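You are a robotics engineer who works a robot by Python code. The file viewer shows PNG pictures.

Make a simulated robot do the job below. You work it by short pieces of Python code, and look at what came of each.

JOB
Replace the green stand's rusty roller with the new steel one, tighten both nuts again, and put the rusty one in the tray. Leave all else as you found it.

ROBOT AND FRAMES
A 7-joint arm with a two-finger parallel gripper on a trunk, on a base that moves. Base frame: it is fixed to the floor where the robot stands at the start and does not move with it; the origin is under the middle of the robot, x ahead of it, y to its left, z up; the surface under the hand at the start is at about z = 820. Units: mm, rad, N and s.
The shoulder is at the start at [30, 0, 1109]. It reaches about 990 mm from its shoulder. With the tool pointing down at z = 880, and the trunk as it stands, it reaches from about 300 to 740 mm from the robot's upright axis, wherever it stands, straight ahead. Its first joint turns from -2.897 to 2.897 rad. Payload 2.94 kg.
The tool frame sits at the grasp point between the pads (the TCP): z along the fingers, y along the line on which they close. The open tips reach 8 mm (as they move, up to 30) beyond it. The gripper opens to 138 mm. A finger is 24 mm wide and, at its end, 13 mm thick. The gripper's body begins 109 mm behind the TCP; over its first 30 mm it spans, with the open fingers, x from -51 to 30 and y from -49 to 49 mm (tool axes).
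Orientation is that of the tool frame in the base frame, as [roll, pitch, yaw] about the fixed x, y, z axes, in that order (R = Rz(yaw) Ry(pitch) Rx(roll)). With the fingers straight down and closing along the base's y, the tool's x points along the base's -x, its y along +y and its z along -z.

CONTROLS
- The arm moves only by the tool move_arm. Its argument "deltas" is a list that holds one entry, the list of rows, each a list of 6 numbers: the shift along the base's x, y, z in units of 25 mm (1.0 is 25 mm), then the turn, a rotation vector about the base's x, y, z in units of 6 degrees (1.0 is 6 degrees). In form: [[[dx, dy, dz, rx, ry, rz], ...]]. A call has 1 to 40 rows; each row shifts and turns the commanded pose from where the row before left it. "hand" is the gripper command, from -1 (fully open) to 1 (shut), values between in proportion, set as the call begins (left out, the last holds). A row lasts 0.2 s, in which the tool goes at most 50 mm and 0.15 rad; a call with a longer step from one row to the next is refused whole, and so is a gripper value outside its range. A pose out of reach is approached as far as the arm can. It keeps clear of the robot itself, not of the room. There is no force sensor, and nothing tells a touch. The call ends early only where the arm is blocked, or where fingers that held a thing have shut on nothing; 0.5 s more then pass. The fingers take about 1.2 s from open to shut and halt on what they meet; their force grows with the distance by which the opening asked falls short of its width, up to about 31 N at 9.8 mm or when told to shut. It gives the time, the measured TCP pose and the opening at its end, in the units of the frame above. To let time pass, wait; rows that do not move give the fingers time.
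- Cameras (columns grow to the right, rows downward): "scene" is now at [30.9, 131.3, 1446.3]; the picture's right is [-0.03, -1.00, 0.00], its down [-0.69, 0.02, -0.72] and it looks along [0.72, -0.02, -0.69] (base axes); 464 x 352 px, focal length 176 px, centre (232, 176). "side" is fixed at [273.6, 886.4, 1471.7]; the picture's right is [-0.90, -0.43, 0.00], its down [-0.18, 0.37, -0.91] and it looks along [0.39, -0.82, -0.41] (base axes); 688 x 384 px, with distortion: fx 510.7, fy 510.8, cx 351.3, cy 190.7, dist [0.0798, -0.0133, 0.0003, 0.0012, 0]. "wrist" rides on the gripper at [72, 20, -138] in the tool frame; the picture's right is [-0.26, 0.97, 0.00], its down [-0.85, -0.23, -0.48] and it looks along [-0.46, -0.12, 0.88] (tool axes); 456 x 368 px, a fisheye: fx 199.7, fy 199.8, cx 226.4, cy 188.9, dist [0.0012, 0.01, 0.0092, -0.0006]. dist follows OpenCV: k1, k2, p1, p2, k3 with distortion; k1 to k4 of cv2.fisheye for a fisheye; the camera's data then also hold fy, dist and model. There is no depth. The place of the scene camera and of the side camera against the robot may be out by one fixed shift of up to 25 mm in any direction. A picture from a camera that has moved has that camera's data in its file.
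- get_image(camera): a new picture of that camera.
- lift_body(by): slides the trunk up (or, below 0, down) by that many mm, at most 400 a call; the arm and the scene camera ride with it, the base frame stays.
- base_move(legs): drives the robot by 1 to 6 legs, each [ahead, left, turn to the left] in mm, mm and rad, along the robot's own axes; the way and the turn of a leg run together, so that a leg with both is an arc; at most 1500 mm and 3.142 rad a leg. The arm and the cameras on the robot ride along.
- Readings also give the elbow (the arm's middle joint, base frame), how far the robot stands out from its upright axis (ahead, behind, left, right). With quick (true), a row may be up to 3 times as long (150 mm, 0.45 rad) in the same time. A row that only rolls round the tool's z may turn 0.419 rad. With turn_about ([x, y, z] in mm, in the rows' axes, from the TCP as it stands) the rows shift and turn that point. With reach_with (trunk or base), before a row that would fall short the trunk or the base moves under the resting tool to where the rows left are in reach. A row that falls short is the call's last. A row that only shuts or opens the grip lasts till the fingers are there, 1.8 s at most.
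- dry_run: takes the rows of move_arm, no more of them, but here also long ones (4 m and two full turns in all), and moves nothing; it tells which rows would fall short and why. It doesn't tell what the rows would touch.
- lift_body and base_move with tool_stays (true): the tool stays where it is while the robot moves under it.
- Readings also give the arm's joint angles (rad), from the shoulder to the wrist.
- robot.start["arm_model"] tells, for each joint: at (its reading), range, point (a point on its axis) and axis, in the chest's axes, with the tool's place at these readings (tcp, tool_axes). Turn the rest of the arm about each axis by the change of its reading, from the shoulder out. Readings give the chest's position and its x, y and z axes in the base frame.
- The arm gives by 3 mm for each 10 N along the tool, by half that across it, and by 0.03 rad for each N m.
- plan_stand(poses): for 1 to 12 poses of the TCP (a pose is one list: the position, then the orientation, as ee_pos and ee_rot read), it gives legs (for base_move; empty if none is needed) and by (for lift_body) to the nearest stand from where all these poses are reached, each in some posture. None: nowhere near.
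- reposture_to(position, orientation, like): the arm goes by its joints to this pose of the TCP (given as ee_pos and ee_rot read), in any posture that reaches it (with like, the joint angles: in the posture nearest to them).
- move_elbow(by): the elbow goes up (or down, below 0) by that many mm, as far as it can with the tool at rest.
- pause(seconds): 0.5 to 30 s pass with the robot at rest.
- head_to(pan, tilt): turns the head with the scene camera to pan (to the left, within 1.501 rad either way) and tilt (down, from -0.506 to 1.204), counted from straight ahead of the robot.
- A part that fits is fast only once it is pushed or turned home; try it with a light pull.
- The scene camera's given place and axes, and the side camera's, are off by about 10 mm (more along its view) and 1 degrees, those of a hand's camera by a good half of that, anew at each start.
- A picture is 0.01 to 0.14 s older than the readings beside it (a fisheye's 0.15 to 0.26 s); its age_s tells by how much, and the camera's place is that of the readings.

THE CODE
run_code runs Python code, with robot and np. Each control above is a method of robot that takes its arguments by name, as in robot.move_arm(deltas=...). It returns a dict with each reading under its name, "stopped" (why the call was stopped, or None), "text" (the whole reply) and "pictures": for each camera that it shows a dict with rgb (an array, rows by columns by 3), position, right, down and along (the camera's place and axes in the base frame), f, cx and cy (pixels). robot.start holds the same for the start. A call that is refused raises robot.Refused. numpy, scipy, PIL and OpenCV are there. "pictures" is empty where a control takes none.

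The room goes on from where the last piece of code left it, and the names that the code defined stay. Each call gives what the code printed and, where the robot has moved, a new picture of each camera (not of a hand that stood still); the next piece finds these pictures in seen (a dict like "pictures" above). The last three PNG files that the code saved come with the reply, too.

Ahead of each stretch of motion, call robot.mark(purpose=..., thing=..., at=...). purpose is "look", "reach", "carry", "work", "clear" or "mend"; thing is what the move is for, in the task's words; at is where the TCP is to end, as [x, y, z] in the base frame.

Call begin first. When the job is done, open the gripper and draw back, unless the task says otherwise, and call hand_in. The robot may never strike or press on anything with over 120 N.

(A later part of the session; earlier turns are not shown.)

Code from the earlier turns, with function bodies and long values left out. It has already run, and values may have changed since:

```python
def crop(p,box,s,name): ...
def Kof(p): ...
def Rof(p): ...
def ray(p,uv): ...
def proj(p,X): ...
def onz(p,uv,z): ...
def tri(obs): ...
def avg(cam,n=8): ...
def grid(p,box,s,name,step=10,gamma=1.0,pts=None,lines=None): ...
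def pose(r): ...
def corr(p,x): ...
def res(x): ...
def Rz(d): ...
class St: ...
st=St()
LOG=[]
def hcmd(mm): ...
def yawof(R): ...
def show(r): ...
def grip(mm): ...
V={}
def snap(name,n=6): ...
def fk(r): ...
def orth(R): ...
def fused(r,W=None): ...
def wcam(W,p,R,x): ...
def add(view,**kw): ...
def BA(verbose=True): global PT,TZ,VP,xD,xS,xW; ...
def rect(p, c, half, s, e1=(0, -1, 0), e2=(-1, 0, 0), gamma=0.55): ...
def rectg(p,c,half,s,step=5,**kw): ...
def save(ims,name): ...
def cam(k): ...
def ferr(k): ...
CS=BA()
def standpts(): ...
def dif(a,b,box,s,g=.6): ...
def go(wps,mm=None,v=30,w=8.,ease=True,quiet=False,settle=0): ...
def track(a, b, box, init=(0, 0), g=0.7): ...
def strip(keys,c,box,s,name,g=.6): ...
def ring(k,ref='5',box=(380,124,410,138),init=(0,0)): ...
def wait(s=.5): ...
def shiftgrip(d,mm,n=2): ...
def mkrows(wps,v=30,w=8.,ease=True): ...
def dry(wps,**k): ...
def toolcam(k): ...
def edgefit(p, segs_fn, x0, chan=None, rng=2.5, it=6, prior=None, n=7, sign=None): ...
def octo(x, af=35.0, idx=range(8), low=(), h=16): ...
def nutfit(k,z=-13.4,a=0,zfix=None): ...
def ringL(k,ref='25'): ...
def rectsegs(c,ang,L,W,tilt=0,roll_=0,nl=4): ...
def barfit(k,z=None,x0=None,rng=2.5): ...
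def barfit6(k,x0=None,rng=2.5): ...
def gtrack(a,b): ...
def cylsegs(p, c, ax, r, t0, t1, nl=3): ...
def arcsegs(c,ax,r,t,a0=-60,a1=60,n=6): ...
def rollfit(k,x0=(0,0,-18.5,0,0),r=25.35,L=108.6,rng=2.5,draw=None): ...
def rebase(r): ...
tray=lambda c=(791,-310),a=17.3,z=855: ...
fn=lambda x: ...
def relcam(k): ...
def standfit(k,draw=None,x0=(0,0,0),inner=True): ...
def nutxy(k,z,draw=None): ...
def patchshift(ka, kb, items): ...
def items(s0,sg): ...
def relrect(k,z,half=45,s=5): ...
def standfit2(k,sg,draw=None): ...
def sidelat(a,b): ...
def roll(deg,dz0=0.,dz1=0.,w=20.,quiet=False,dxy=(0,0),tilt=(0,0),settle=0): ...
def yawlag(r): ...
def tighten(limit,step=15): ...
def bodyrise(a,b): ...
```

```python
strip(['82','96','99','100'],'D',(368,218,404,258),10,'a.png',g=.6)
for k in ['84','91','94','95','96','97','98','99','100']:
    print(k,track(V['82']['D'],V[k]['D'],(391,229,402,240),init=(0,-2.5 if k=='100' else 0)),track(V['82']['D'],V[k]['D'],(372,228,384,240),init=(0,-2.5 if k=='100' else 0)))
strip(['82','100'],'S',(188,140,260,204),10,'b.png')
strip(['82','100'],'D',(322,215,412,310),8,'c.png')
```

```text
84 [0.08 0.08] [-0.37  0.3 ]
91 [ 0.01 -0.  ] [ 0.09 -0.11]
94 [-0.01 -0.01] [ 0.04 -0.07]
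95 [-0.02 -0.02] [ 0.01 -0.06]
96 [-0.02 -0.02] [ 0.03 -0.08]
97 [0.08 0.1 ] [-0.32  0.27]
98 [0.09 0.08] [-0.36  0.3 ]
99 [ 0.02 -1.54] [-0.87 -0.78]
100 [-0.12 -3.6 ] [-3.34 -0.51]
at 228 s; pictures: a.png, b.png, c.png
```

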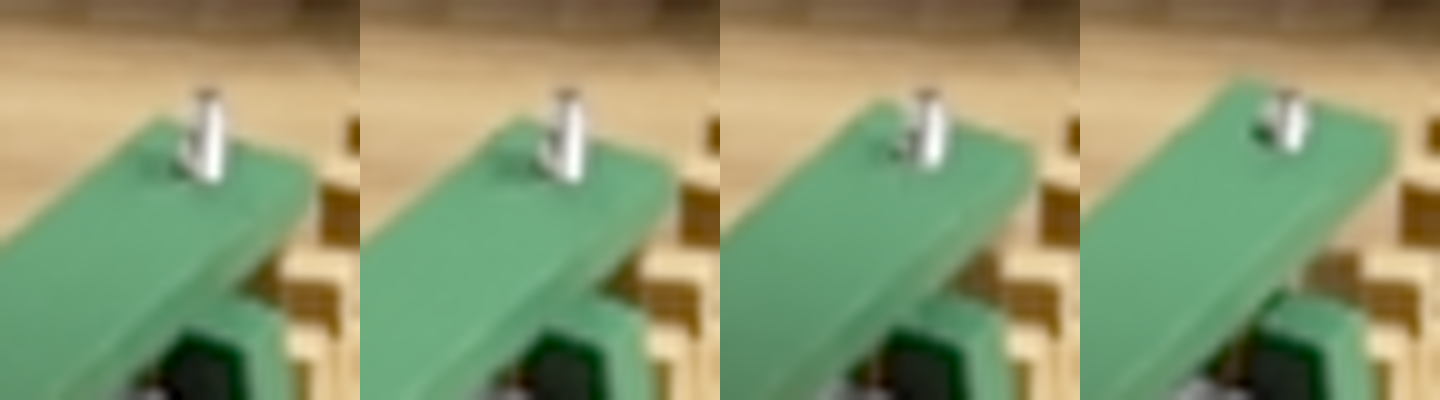

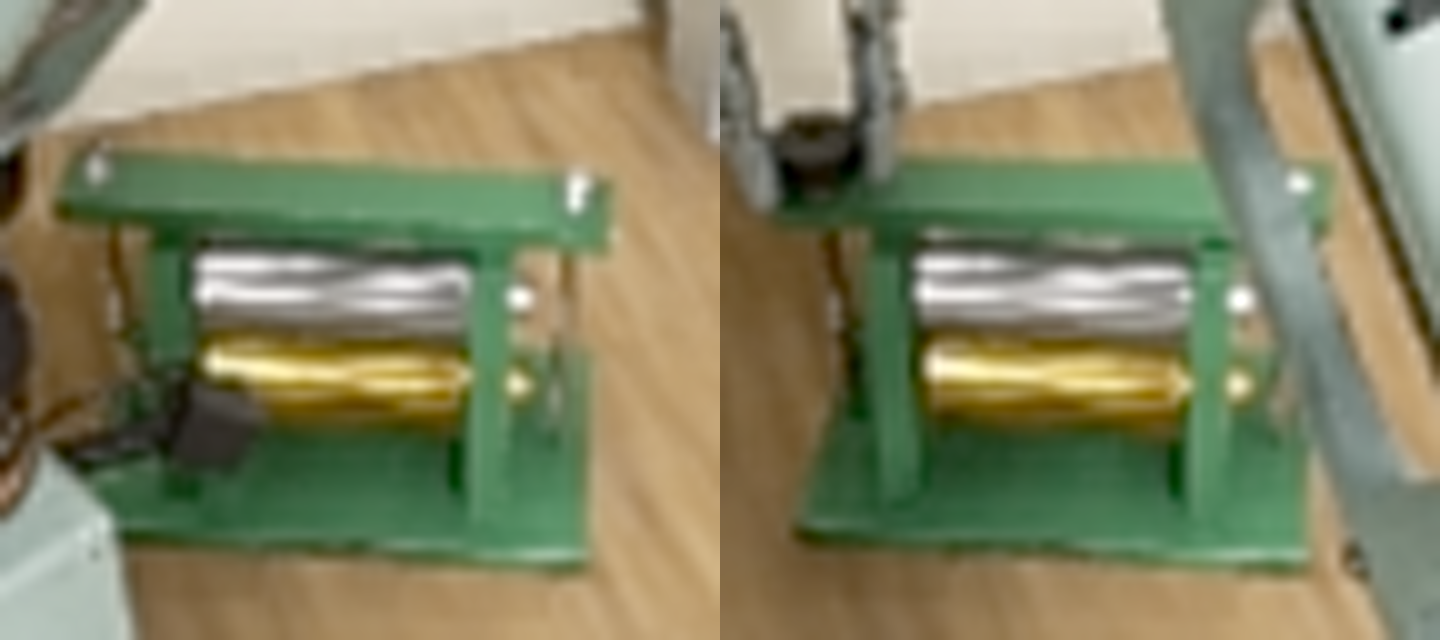

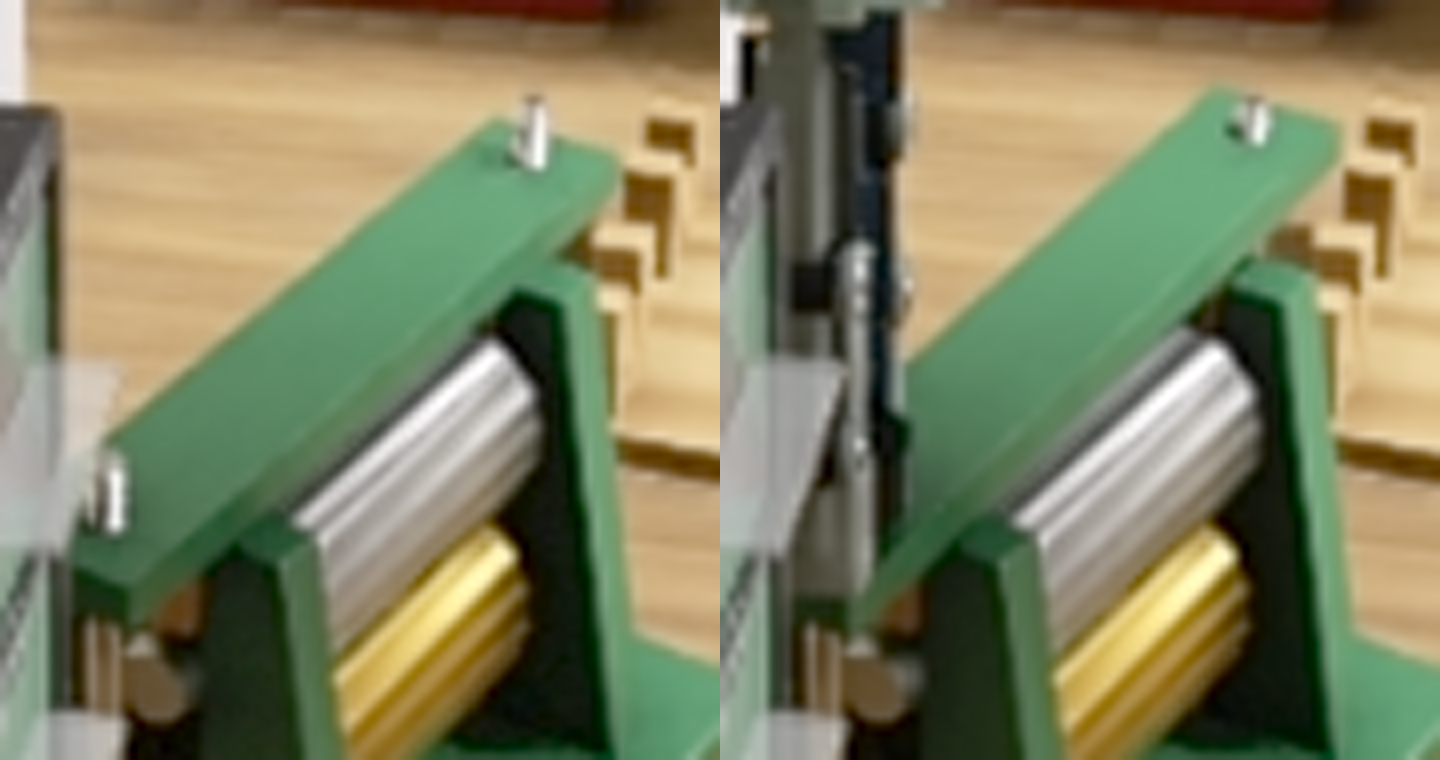

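```python
robot.mark(purpose='mend',thing='left nut',at=[601,248,1001])
roll(163,dz0=.3,dz1=.2,w=16,settle=2); snap('101',4); ferr('101')
print(track(V['82']['D'],V['101']['D'],(391,229,402,240)))
strip(['82','98','100','101'],'D',(368,218,404,258),10,'a.png',g=.6)
```

```text
t230.7 cmd [602.32 248.58 999.8 ] yaw 180.0 | err [-2.12 -1.08  0.9 ] rot [ 0.21  0.29 -0.  ] open 34.7 j7 -2.513 
101 fused [ 600.04  248.08 1001.12] err [-2.28 -0.51  1.32] [ 0.19  0.27 -0.04]
[0.07 0.02]
at 231 s; pictures: scene, wrist, side, a.png
```

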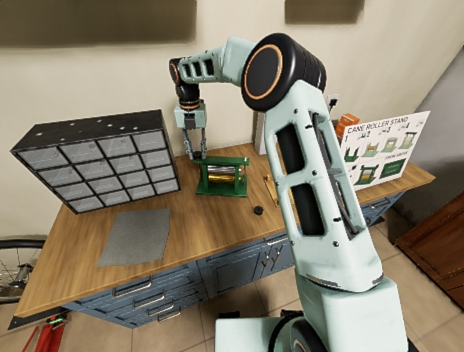

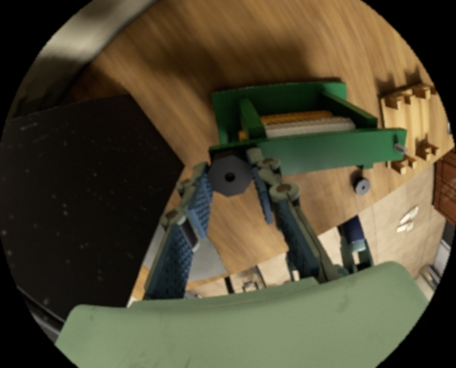

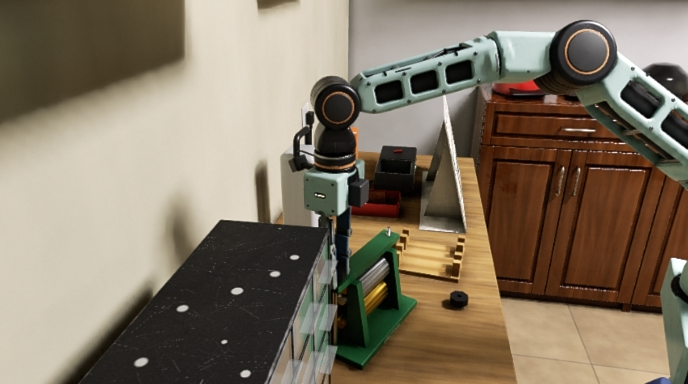

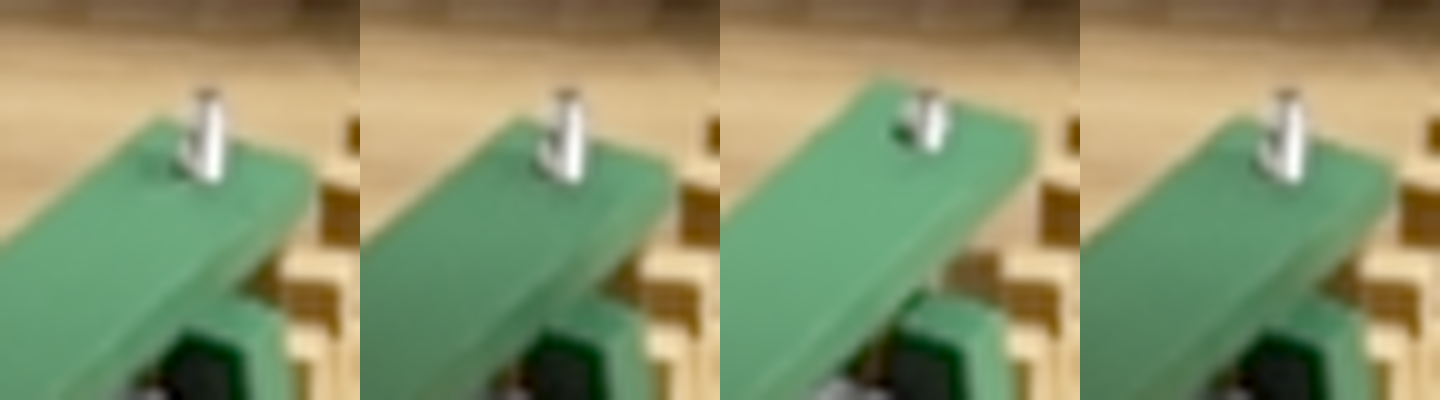

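```python
robot.mark(purpose='clear',thing='left nut',at=[601,248,1035])
grip(56); snap('102',3); ferr('102'); nutfit('102',-10)
robot.mark(purpose='reach',thing='right nut',at=[441,15,853])
wp=[[602,248.5,1038,180,20],[560,200,1048,184],[490,100,1015,190],[450,35,950,195],[442.5,15.5,885,196.8,30]]
assert dry(wp,v=40,w=8.4)
go(wp,v=40,w=8.4,settle=2); snap('103',8); ferr('103'); print(st.r['joint angles'])
z=839.3-fused(V['103']['r'],V['103']['W'])[0][2]; x=nutxy('103',z)
save([rectg(toolcam('103'),[0,0,z],30,8,gamma=.45)],'a.png')
print('left nut vs start',track(V['0']['D'],V['103']['D'],(336,260,348,283)),track(V['22']['D'],V['103']['D'],(336,260,348,283)))
```

```text
t232.1 cmd [602.32 248.58 999.8 ] yaw 180.0 | err [-2.02  0.52  0.1 ] rot [ 0.09  0.4  -0.  ] open 55.8 j7 -2.515 
102 fused [ 600.19  249.41 1000.51] err [-2.14  0.83  0.71] [0.17 0.32 0.02]
102 nut in hand frame [ -0.66   1.36 -13.02   0.6 ] world offset [ 0.66 -1.36] 0.13
13 every row is in reach
t235.2 cmd [442.5  15.5 885. ] yaw 196.8 | err [-1.3 -2.8 -1. ] rot [ 0.4   0.18 -0.07] open 55.8 j7 -2.836 
103 fused [441.09  13.5  883.15] err [-1.41 -2.   -1.85] [ 0.42  0.19 -0.07]
[0.653, 0.595, 0.838, 2.086, -0.649, 0.745, -2.836]
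103 nut [ 2.61 -0.48 34.19  1.49] world [-2.64 -0.3 ] 0.29 0.77
left nut vs start [-0.63 -0.24] [-0.26 -0.14]
at 235 s; pictures: scene, wrist, side, a.png
```

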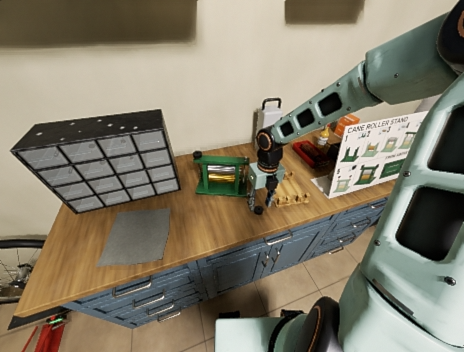

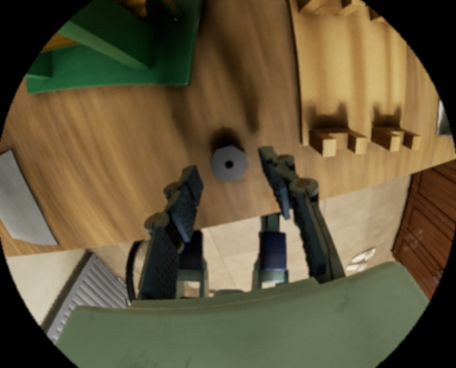

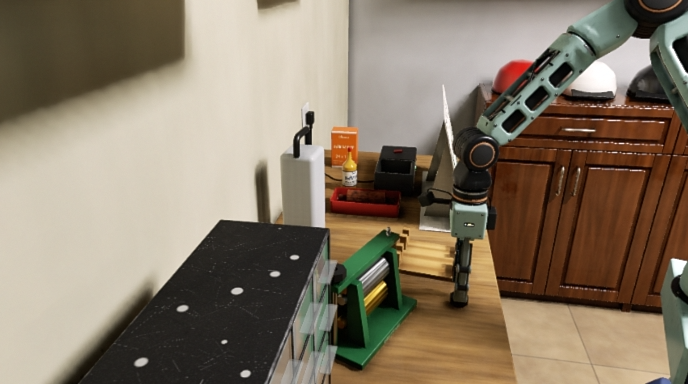

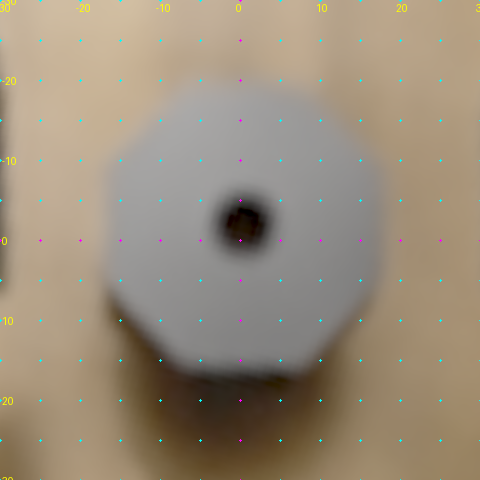

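```python
def go(wps,mm=None,v=30,w=8.,ease=True,quiet=False,settle=0,tilt=(0,0)):
    if np.ndim(wps[0])==0: wps=[wps]
    rows,end=mkrows(wps,v,w,ease); kw={} if mm is None else dict(hand=hcmd(mm))
    rows[-1][3]+=tilt[0]/6; rows[-1][4]+=tilt[1]/6
    r=robot.move_arm(deltas=[rows+[[0]*6]*settle],**kw); st.p=end[:3].copy(); st.yaw=float(end[3]); st.r=r
    LOG.append((st.p.copy(),st.yaw,{k:v for k,v in r.items() if k!='pictures'}))
    if not quiet or r['stopped']: show(r)
    if r['stopped']: print(r['text'])
    return r
go([440.5,15.4,854.5,196.8],v=14,settle=2,tilt=(-.3,-.15)); snap('104',8); ferr('104')
z=839.3-fused(V['104']['r'],V['104']['W'])[0][2]; print(z); x=nutxy('104',z)
def holexy(k,z):
    T=toolcam(k); fn=lambda x:[(np.array([x[0]+x[2]*np.cos(a),x[1]+x[2]*np.sin(a),z]),np.array([x[0]+x[2]*np.cos(a+.52),x[1]+x[2]*np.sin(a+.52),z])) for a in np.arange(12)*np.pi/6]
    x,e,f=edgefit(T,fn,[0,0,3.7],n=3); print(k,'bore in hand frame',x,'world',(Rz(V[k]['yaw'])@np.r_[x[:2],0])[:2],round(e,2)); return x
holexy('104',z); holexy('17',-13.4); holexy('84',-13.2)
save([rectg(toolcam(k),[0,0,zz],25,9,gamma=.4) for k,zz in [('104',z),('17',-13.4)]],'a.png')
```

```text
t236.5 cmd [440.5  15.4 854.5] yaw 196.8 | err [-1.2 -0.3 -0.1] rot [-0.22  0.23 -0.01] open 55.8 j7 -2.77 
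104 fused [439.91  15.16 854.86] err [-0.59 -0.24  0.36] [-0.2   0.27 -0.02]
-15.556920856190345
104 nut [ 1.19  0.8  35.3  -0.67] world [-0.9  -1.11] 0.12 0.7
104 bore in hand frame [1.26 0.91 3.54] world [-0.94 -1.24] 0.08
17 bore in hand frame [0.05 0.3  3.68] world [ 0.03 -0.3 ] 0.11
84 bore in hand frame [0.81 0.29 3.57] world [-0.69 -0.52] 0.09
at 237 s; pictures: scene, wrist, side, a.png
```

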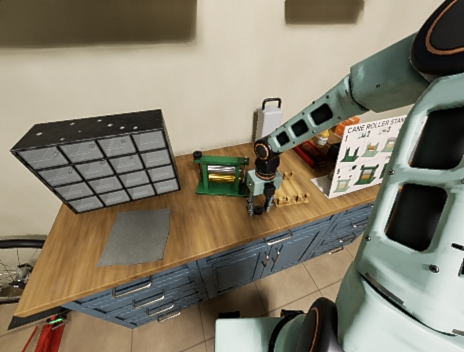

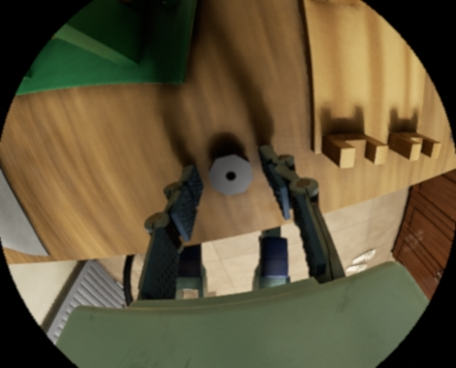

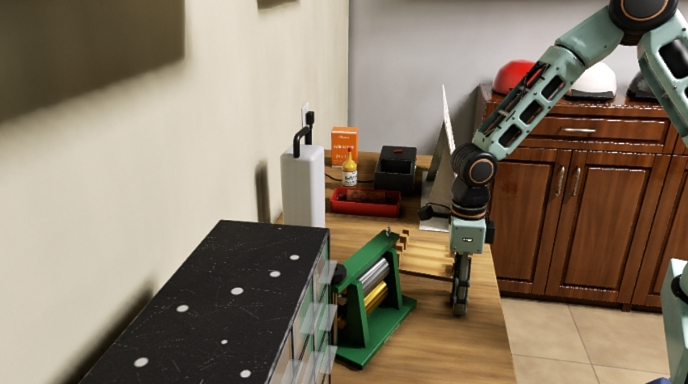

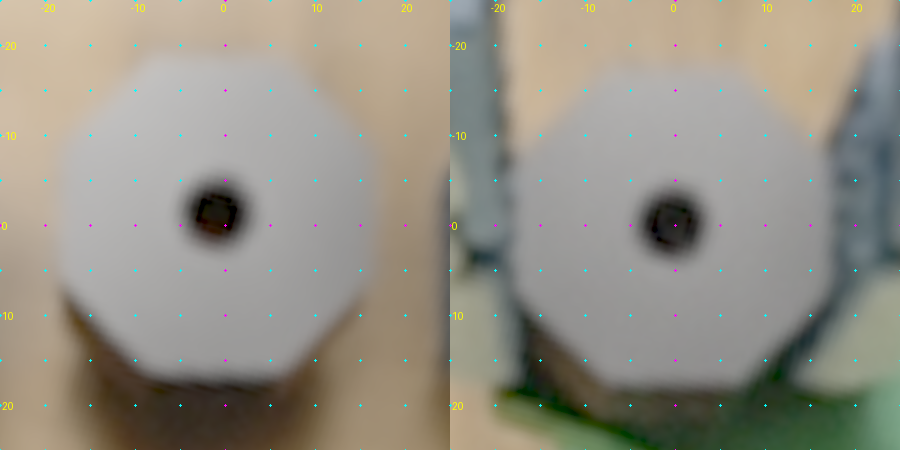

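```python
shiftgrip([-.6,-.7,-1.6],0,n=4); snap('105',4); ferr('105'); assert 33<st.r['opening']<36.5
zn=839.3-fused(V['105']['r'],V['105']['W'])[0][2]; print(zn); holexy('105',zn)
robot.mark(purpose='carry',thing='right nut',at=[580,61,1007])
wp=[[441,15,890,196.8,25],[462,22,985,196.6],[510,38,1042,196.4],[565,56,1052,196.4],[581,61.3,1040,196.4,20],[581,61.3,1024,196.4,9]]
assert dry(wp,v=38,w=8.4)
go(wp,v=38,w=8.4,settle=2); snap('106'); ferr('106'); holexy('106',zn)
for k in ['5','12','16','17','18']: standfit2(k,-1)
standfit2('106',-1,'a.png')
for k in ['8','13','17']: sidelat(k,'106')
save([relrect(k,960) for k in ('16','17','106')],'b.png')
strip(['17','18','106'],'D',(365,180,415,255),9,'c.png')
```

```text
t237.6 cmd [439.9  14.7 852.9] yaw 196.8 | err [-2.   0.5  0.6] rot [-0.1   0.03 -0.13] open 34.8 j7 -2.761 
105 fused [437.91  15.11 852.78] err [-1.99  0.41 -0.12] [-0.16 -0.01 -0.09]
-13.481264158484578
105 bore in hand frame [-0.28  0.37  3.5 ] world [ 0.37 -0.28] 0.09
12 every row is in reach
t240.5 cmd [ 581.    61.3 1024. ] yaw 196.4 | err [-1.3  0.6  1.8] rot [-0.2  -0.06 -0.19] open 34.8 j7 -2.882 
106 fused [ 579.38   61.96 1025.56] err [-1.62  0.66  1.56] [-0.18 -0.09 -0.12]
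106 bore in hand frame [-0.24  0.37  3.56] world [ 0.34 -0.28] 0.08
5 stud - hand [ 0.01 -0.48] yaw 0.19 0.54 0.89
12 stud - hand [-0.8  -0.66] yaw -0.07 0.55 0.98
16 stud - hand [-0.45 -0.35] yaw 0.06 0.49 0.99
17 stud - hand [ 0.78 -0.03] yaw 0.09 0.4 0.76
18 stud - hand [-0.2   0.75] yaw -0.53 0.38 0.87
106 stud - hand [ 1.73 -2.35] yaw 1.02 0.32 0.83
8 106 hand offset seen from the side (right, down) mm [array([ 0.65, -0.42]), array([-0.01, -0.21])]
13 106 hand offset seen from the side (right, down) mm [array([ 0.38, -0.24]), array([ 0.06, -0.01])]
17 106 hand offset seen from the side (right, down) mm [array([-1.25,  0.26]), array([-0.61,  0.96])]
at 241 s; pictures: scene, wrist, side, a.png, b.png, c.png
```

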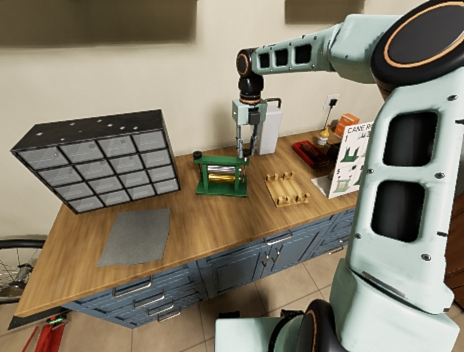

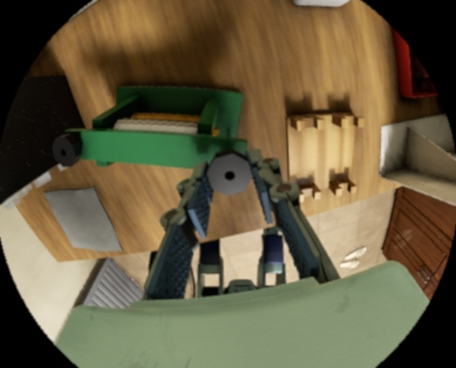

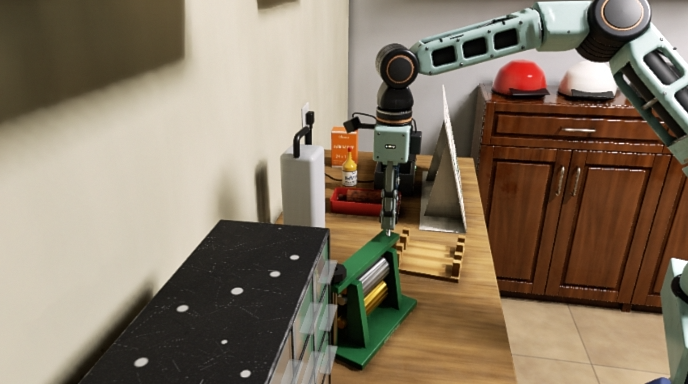

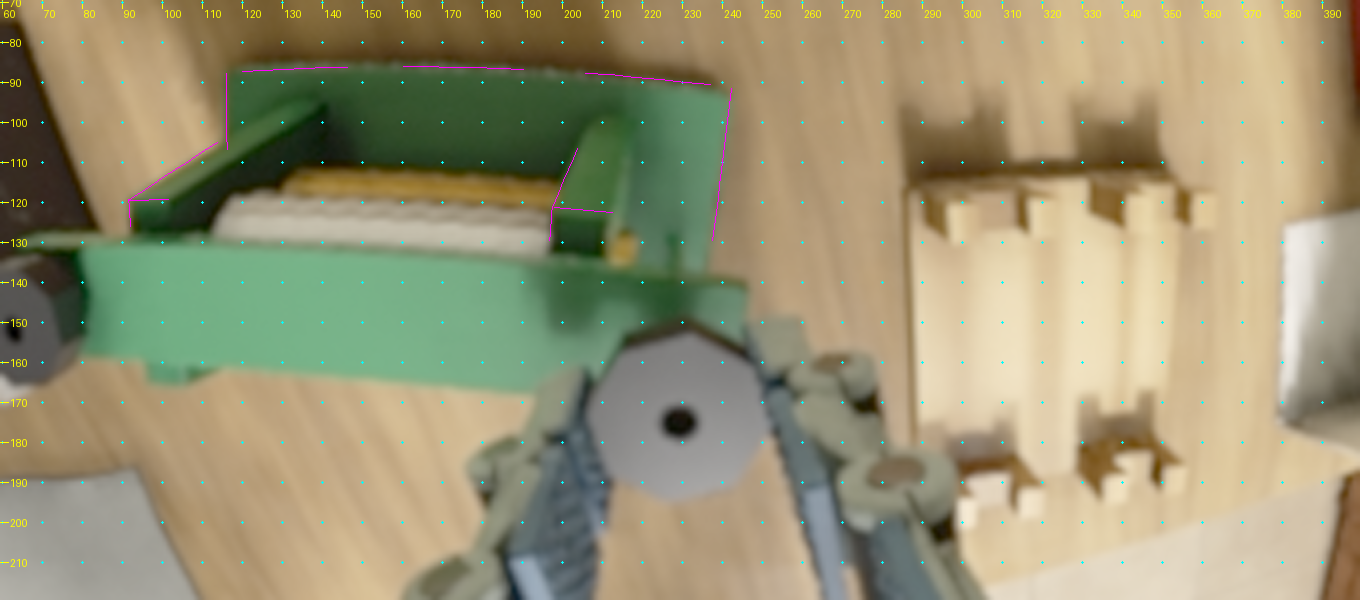

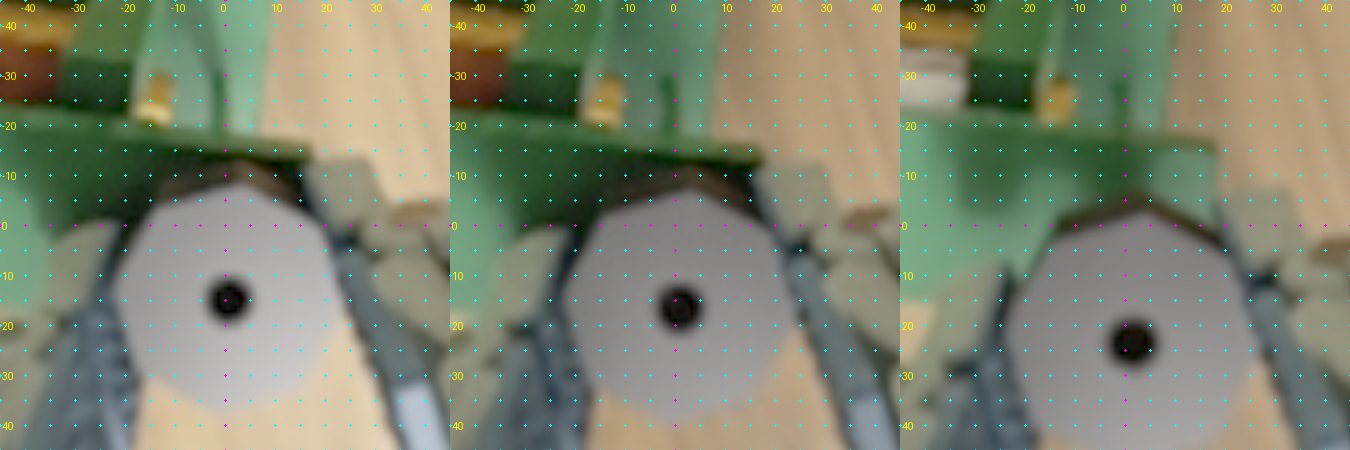

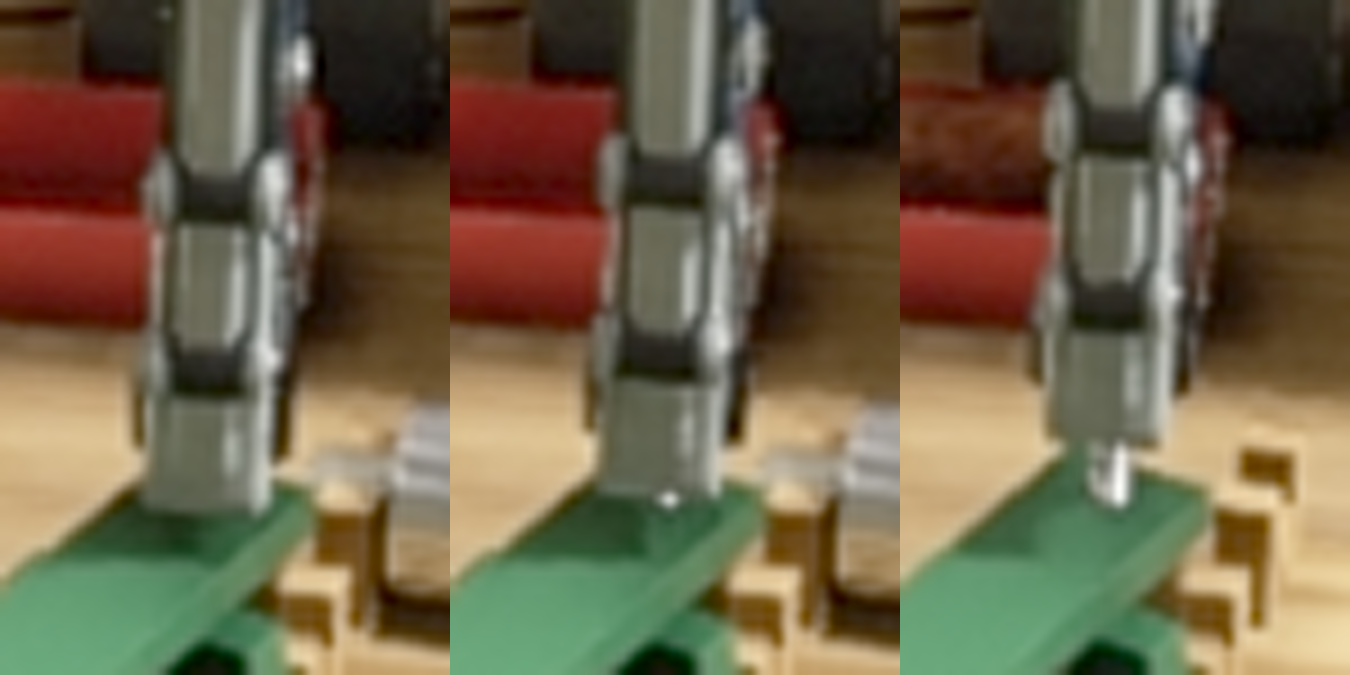

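```python
robot.mark(purpose='carry',thing='right nut onto its stud',at=[580,61,1006])
go([[581.6,60.3,1022.5,196.4,2],[581.6,60.3,1012.5,196.4,2.2]],ease=False,settle=2)
snap('107'); ferr('107'); gtrack('106','107'); nutfit('107',zfix=-13.5)
strip(['106','107'],'W',(100,60,380,330),2,'a.png')
```

```text
t242.2 cmd [ 581.6   60.3 1012.5] yaw 196.4 | err [-2.9 -1.2 -0.8] rot [-0.09 -0.03 -0.19] open 34.8 j7 -2.878 
107 fused [ 579.04   60.22 1013.05] err [-2.56 -0.08  0.55] [-0.06 -0.05 -0.14]
106 107 side cam rise -12.27 cmd -11.50 reading -12.51 [0.08 6.7 ]
107 nut in hand frame [-0.48  0.17 35.5   1.11] world offset [ 0.51 -0.02] 0.23
at 242 s; pictures: scene, wrist, side, a.png
```

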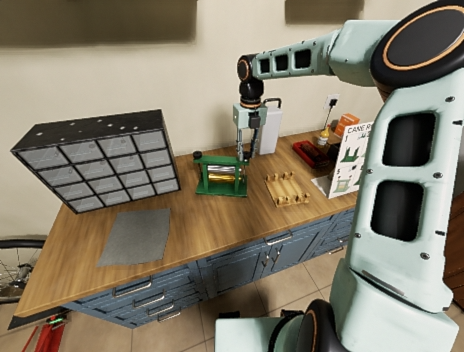

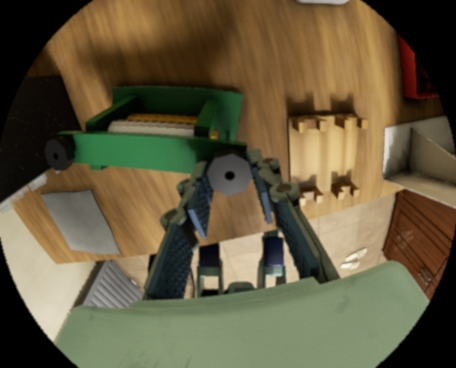

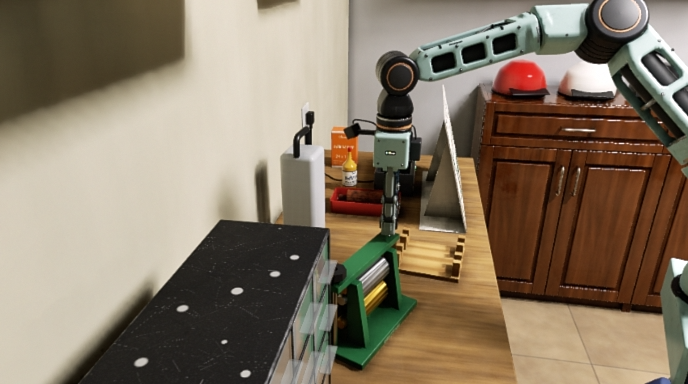

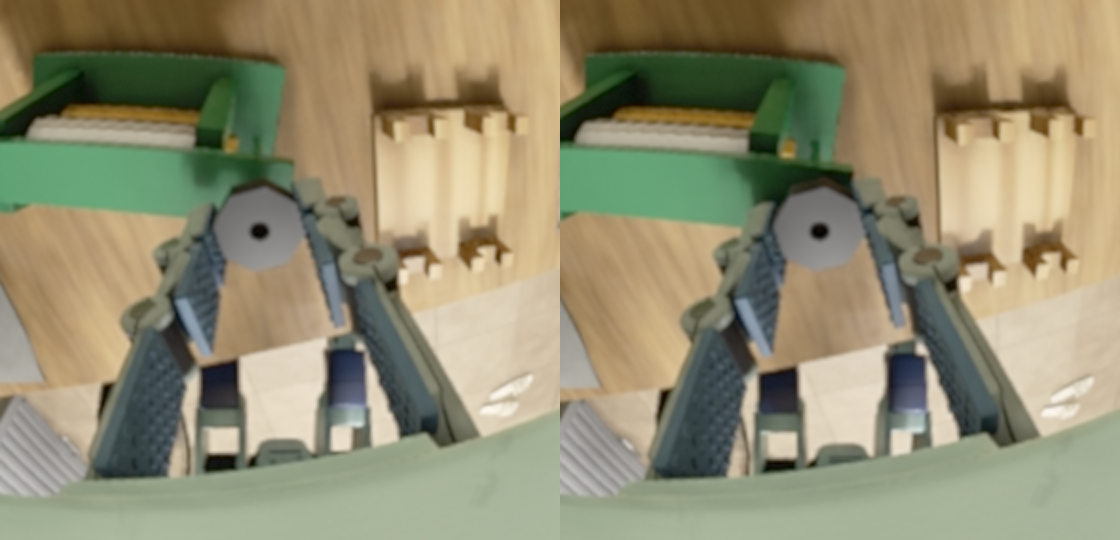

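```python
go([[581.7,60.6,1003.5,196.4,2.2]],ease=False,settle=2)
snap('108'); ferr('108'); gtrack('107','108'); nutfit('108',zfix=-13.5); nutfit('108')
strip(['107','108'],'W',(100,60,380,330),2,'a.png')
for p,y,r in LOG[-45:]: print(np.round(p,1),round(y,1),r['ee_pos'],r['opening'],round(r['time'],1))
```

```text
t243.7 cmd [ 581.7   60.6 1003.5] yaw 196.4 | err [-1.9  0.1  3. ] rot [-0.12  0.08 -0.19] open 34.8 j7 -2.873 
108 fused [ 578.97   61.59 1006.95] err [-2.73  0.99  3.45] [-0.11  0.07 -0.1 ]
107 108 side cam rise -6.55 cmd -9.00 reading -6.10 [-0.32  3.53]
108 nut in hand frame [-0.45  0.15 35.45  0.96] world offset [ 0.48 -0.02] 0.23
108 nut in hand frame [ -1.29   0.36 -11.63   1.02] world offset [1.34 0.02] 0.22
[361. 259. 885.] 130.1 [356.5, 257.8, 887.9] 56.0 171.4
[362.6 260.  851. ] 130.1 [360.3, 259.8, 852.5] 56.0 172.7
[362.6 260.  851. ] 130.1 [360.4, 259.7, 852.5] 35.1 173.8
[ 601.8  248.2 1024. ] 197.0 [599.5, 247.7, 1024.8] 35.1 177.1
[ 603.6  248.1 1012.5] 197.0 [602.1, 247.7, 1012.1] 35.1 178.8
[ 603.2  248.1 1003.3] 197.0 [600.5, 248.9, 1006.1] 35.1 179.9
[ 603.2  248.1 1002.6] -163.0 [599.6, 248.4, 1005.0] 35.1 185.1
[ 603.2  248.1 1002.6] -163.0 [601.1, 246.2, 1003.4] 50.4 185.6
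[ 603.2  248.1 1002.1] 197.0 [602.0, 246.6, 1003.1] 50.4 190.0
[ 603.3  248.1 1002.1] 197.0 [601.5, 247.3, 1003.2] 34.7 191.2
[ 603.3  248.1 1000.4] -163.0 [600.2, 248.9, 1001.5] 34.7 196.4
[ 603.3  248.1 1000.4] -163.0 [601.7, 247.8, 1001.3] 49.4 197.0
[ 602.8  248.1 1000.4] 197.0 [601.8, 247.4, 1001.3] 49.4 201.4
[ 602.7  247.9 1000.4] 197.0 [601.5, 248.5, 1001.9] 35.0 202.5
[602.7 247.9 999.3] -58.0 [600.3, 249.0, 1001.8] 35.0 206.4
[602.7 247.9 999.3] -73.0 [600.3, 249.0, 1001.7] 35.0 207.2
[602.7 247.9 999.3] -88.0 [600.4, 249.0, 1001.7] 35.0 207.9
[602.7 247.9 999.3] -103.0 [600.5, 248.9, 1001.6] 35.0 208.6
[602.7 247.9 999.3] -118.0 [600.5, 248.9, 1001.6] 35.0 209.3
[602.7 247.9 999.3] -133.0 [600.5, 248.8, 1001.5] 35.0 210.0
[602.7 247.9 999.3] -148.0 [600.5, 248.8, 1001.5] 35.0 210.7
[602.7 247.9 999.3] -163.0 [600.5, 248.7, 1001.4] 35.0 211.4
[602.7 247.9 999.3] -163.0 [601.4, 248.4, 999.1] 49.6 212.1
[602.3 247.9 999.3] 197.0 [600.7, 245.6, 1001.0] 49.6 216.5
[602.3 248.6 999.3] 197.0 [601.5, 247.2, 999.7] 34.7 217.7
[602.3 248.6 999.3] 182.0 [601.5, 247.3, 999.6] 34.7 218.5
[602.3 248.6 999.3] 167.0 [601.5, 247.4, 999.6] 34.7 219.2
[602.3 248.6 999.3] 152.0 [601.6, 247.4, 999.6] 34.7 220.0
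[602.3 248.6 999.3] 137.0 [601.6, 247.5, 999.6] 34.7 220.7
[602.3 248.6 999.3] 122.0 [601.7, 247.4, 999.7] 34.7 221.4
[602.3 248.6 999.3] 107.0 [601.7, 247.5, 999.6] 34.7 222.6
[602.3 248.6 999.3] 92.0 [601.8, 247.5, 999.6] 34.7 223.4
[602.3 248.6 999.3] 77.0 [601.8, 247.5, 999.5] 34.7 224.2
[602.3 248.6 999.3] 62.0 [601.9, 247.5, 999.5] 34.7 225.0
[602.3 248.6 999.3] 47.0 [601.9, 247.5, 999.5] 34.7 225.9
[602.3 248.6 999.3] 32.0 [602.0, 247.5, 999.6] 34.7 226.6
[602.3 248.6 999.3] 17.0 [600.9, 248.1, 1000.0] 34.7 227.8
[602.3 248.6 999.8] 180.0 [600.2, 247.5, 1000.7] 34.7 230.7
[602.3 248.6 999.8] 180.0 [600.3, 249.1, 999.9] 55.8 232.1
[442.5  15.5 885. ] 196.8 [441.2, 12.7, 884.0] 55.8 235.2
[440.5  15.4 854.5] 196.8 [439.3, 15.1, 854.4] 55.8 236.5
[439.9  14.7 852.9] 196.8 [437.9, 15.2, 853.5] 34.8 237.6
[ 581.    61.3 1024. ] 196.4 [579.7, 61.9, 1025.8] 34.8 240.5
[ 581.6   60.3 1012.5] 196.4 [578.7, 59.1, 1011.7] 34.8 242.2
[ 581.7   60.6 1003.5] 196.4 [579.8, 60.7, 1006.5] 34.8 243.7
at 244 s; pictures: scene, wrist, side, a.png
```

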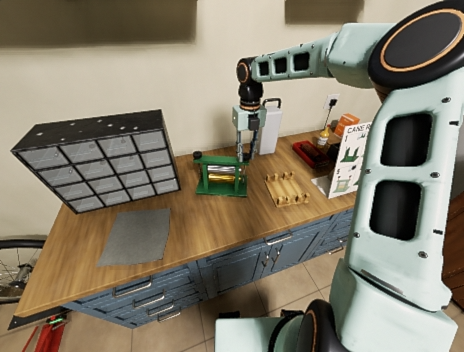

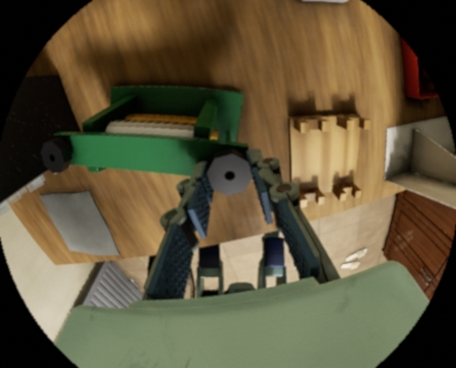

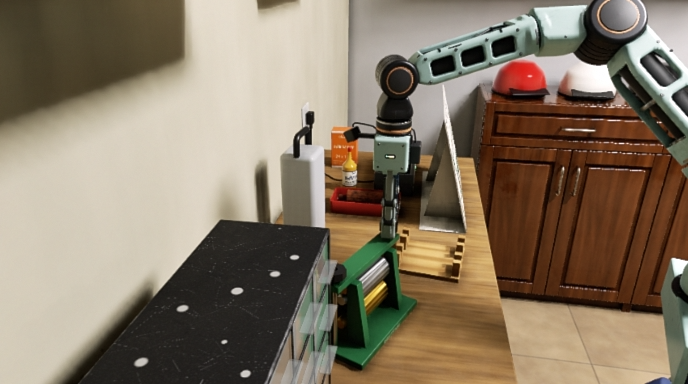

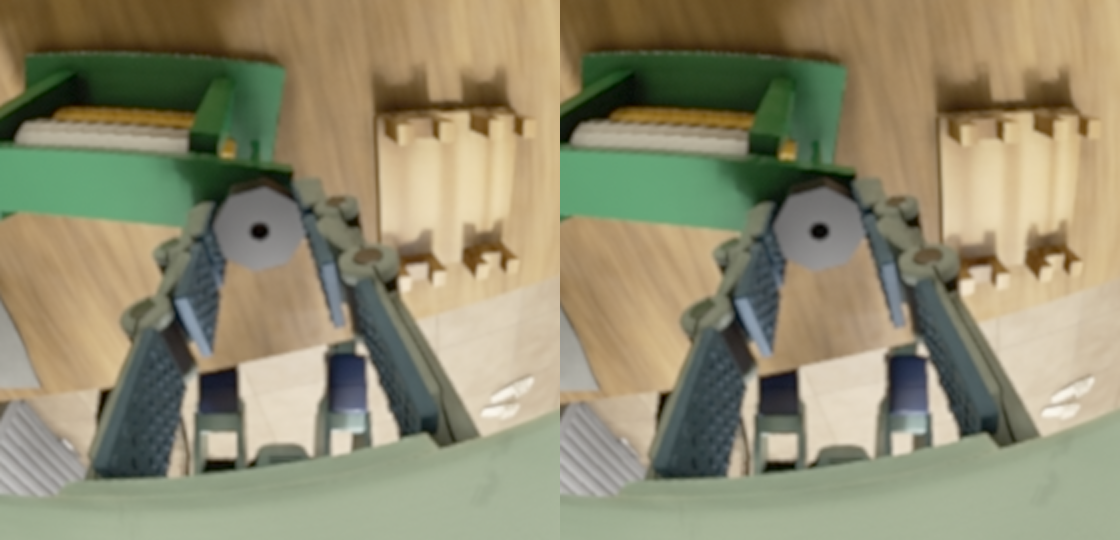

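```python
robot.mark(purpose='work',thing='right nut: screw on',at=[580,61,1004])
roll(-360,dz0=-.7,w=16,settle=1)
snap('109'); ferr('109'); nutfit('109',zfix=-11)
strip(['108','109'],'W',(100,60,380,330),2,'a.png')
```

```text
t248.9 cmd [ 581.7   60.6 1002.8] yaw -163.6 | err [-2.9  0.2  3.1] rot [-0.04  0.05  0.16] open 34.8 j7 2.82 
109 fused [ 578.65   61.23 1005.95] err [-3.05  0.63  3.15] [-0.05  0.05  0.19]
109 nut in hand frame [-1.66  0.5  34.92  0.3 ] world offset [ 1.73 -0.01] 0.16
at 249 s; pictures: scene, wrist, side, a.png
```

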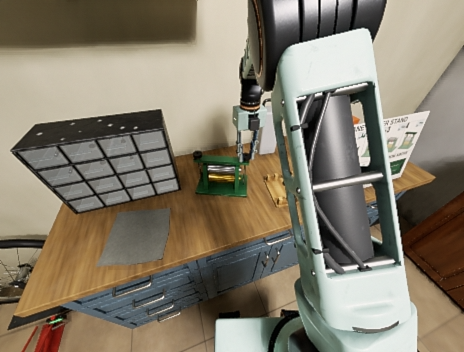

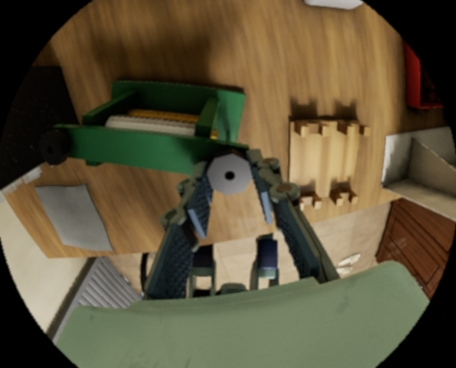

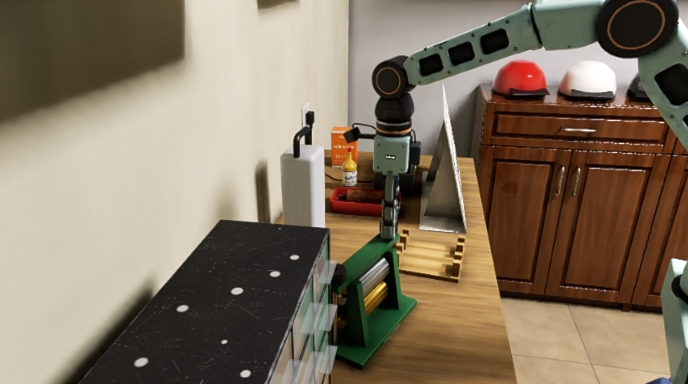

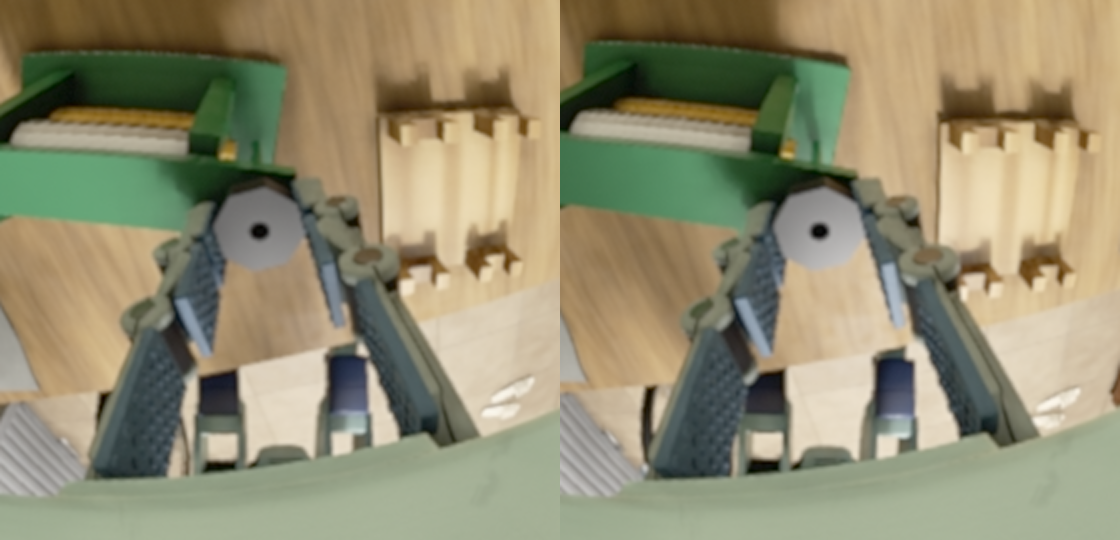

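```python
grip(50)
roll(360,dz0=-.6,w=20,dxy=(-.4,0),settle=2)
snap('110'); ferr('110'); nutfit('110',zfix=-11); nutfit('110')
try: print(ring('110'))
except Exception as e: print(e)
print(track(V['82']['D'],V['110']['D'],(391,229,402,240)))
strip(['108','110'],'W',(100,60,380,330),2,'a.png')
```

```text
t249.4 cmd [ 581.7   60.6 1002.8] yaw -163.6 | err [-1.9 -0.8  0.2] rot [-0.21 -0.   -0.3 ] open 49.9 j7 2.826 
t254.1 cmd [ 581.3   60.6 1002.2] yaw 196.4 | err [-3.4  1.  -0.3] rot [-0.35 -0.16 -0.19] open 49.9 j7 -2.862 
110 fused [ 578.63   61.73 1002.35] err [-2.67  1.13  0.15] [-0.34 -0.08 -0.2 ]
110 nut in hand frame [-0.06  0.24 35.33  0.96] world offset [ 0.13 -0.21] 0.2
110 nut in hand frame [-0.68  0.39 -9.66  0.97] world offset [ 0.76 -0.18] 0.2
110 ring px [-0.1   0.42] rise mm -0.78 cmd rise -0.3000000000000682 stand [-0.06  0.21] bar [-0.52  0.11]
None
[1.18 0.56]
at 254 s; pictures: scene, wrist, side, a.png
```

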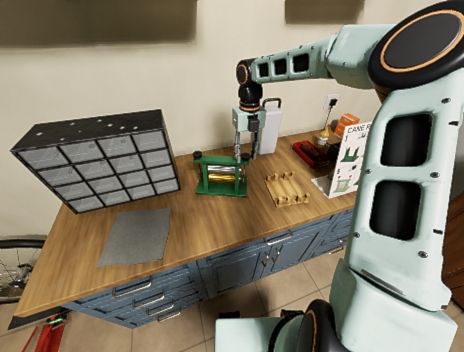

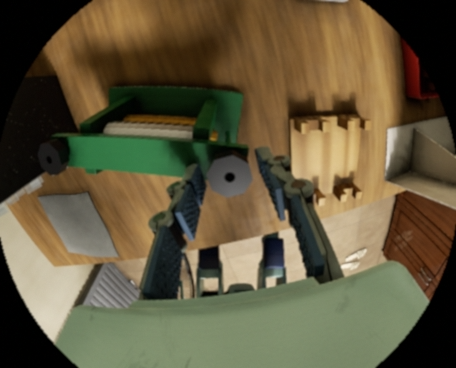

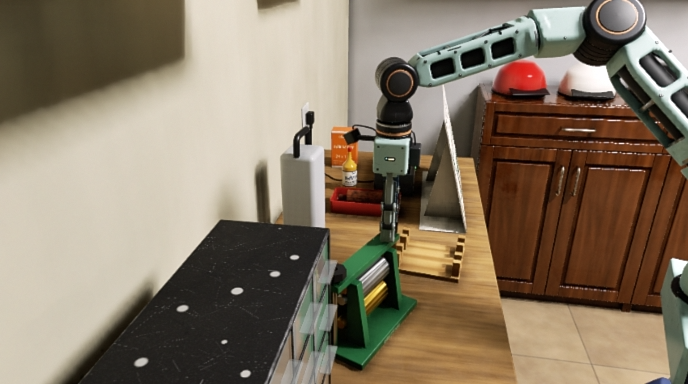

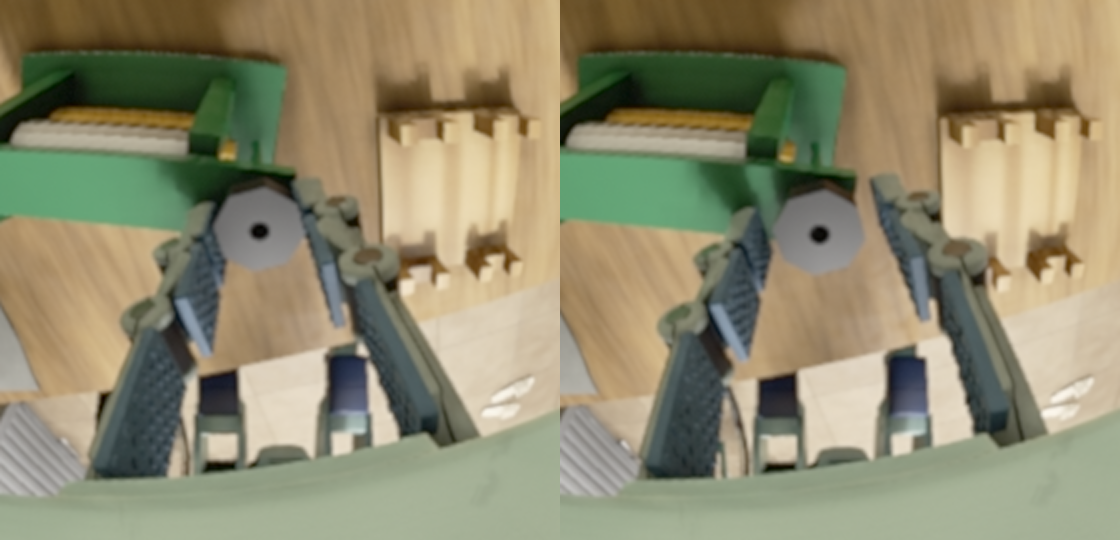

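```python
shiftgrip([.2,-.1,0],0)
roll(-360,dz0=-.9,dz1=-.6,w=16)
snap('111'); ferr('111')
grip(50)
roll(360,w=20,settle=2)
snap('112'); ferr('112'); nutfit('112',zfix=-10.5); nutfit('112'); ring('112')
strip(['110','112'],'W',(100,60,380,330),2,'a.png')
```

```text
t255.3 cmd [ 581.5   60.5 1002.2] yaw 196.4 | err [-3.8  1.  -0.4] rot [-0.27 -0.02 -0.19] open 34.8 j7 -2.866 
t260.5 cmd [ 581.5   60.5 1000.7] yaw -163.6 | err [-3.4  1.1  1. ] rot [-0.23  0.05 -0.53] open 34.8 j7 2.836 
111 fused [ 578.51   61.4  1001.17] err [-2.99  0.9   0.47] [-0.27  0.11 -0.52]
t261.2 cmd [ 581.5   60.5 1000.7] yaw -163.6 | err [-3.   1.4  1.1] rot [-0.23  0.05 -0.13] open 49.6 j7 2.833 
t265.7 cmd [ 581.5   60.5 1000.7] yaw 196.4 | err [-1.8 -1.   0. ] rot [-0.22 -0.18 -0.24] open 49.6 j7 -2.868 
112 fused [ 579.71   60.19 1000.66] err [-1.79 -0.31 -0.04] [-0.24 -0.15 -0.18]
112 nut in hand frame [-0.06 -1.09 35.24  1.16] world offset [-0.25  1.07] 0.28
112 nut in hand frame [-0.51 -0.97 -9.51  1.15] world offset [0.22 1.08] 0.28
112 ring px [0.13 1.09] rise mm -2.02 cmd rise -1.8000000000000682 stand [-0.06  0.21] bar [-0.52  0.1 ]
at 266 s; pictures: scene, wrist, side, a.png
```

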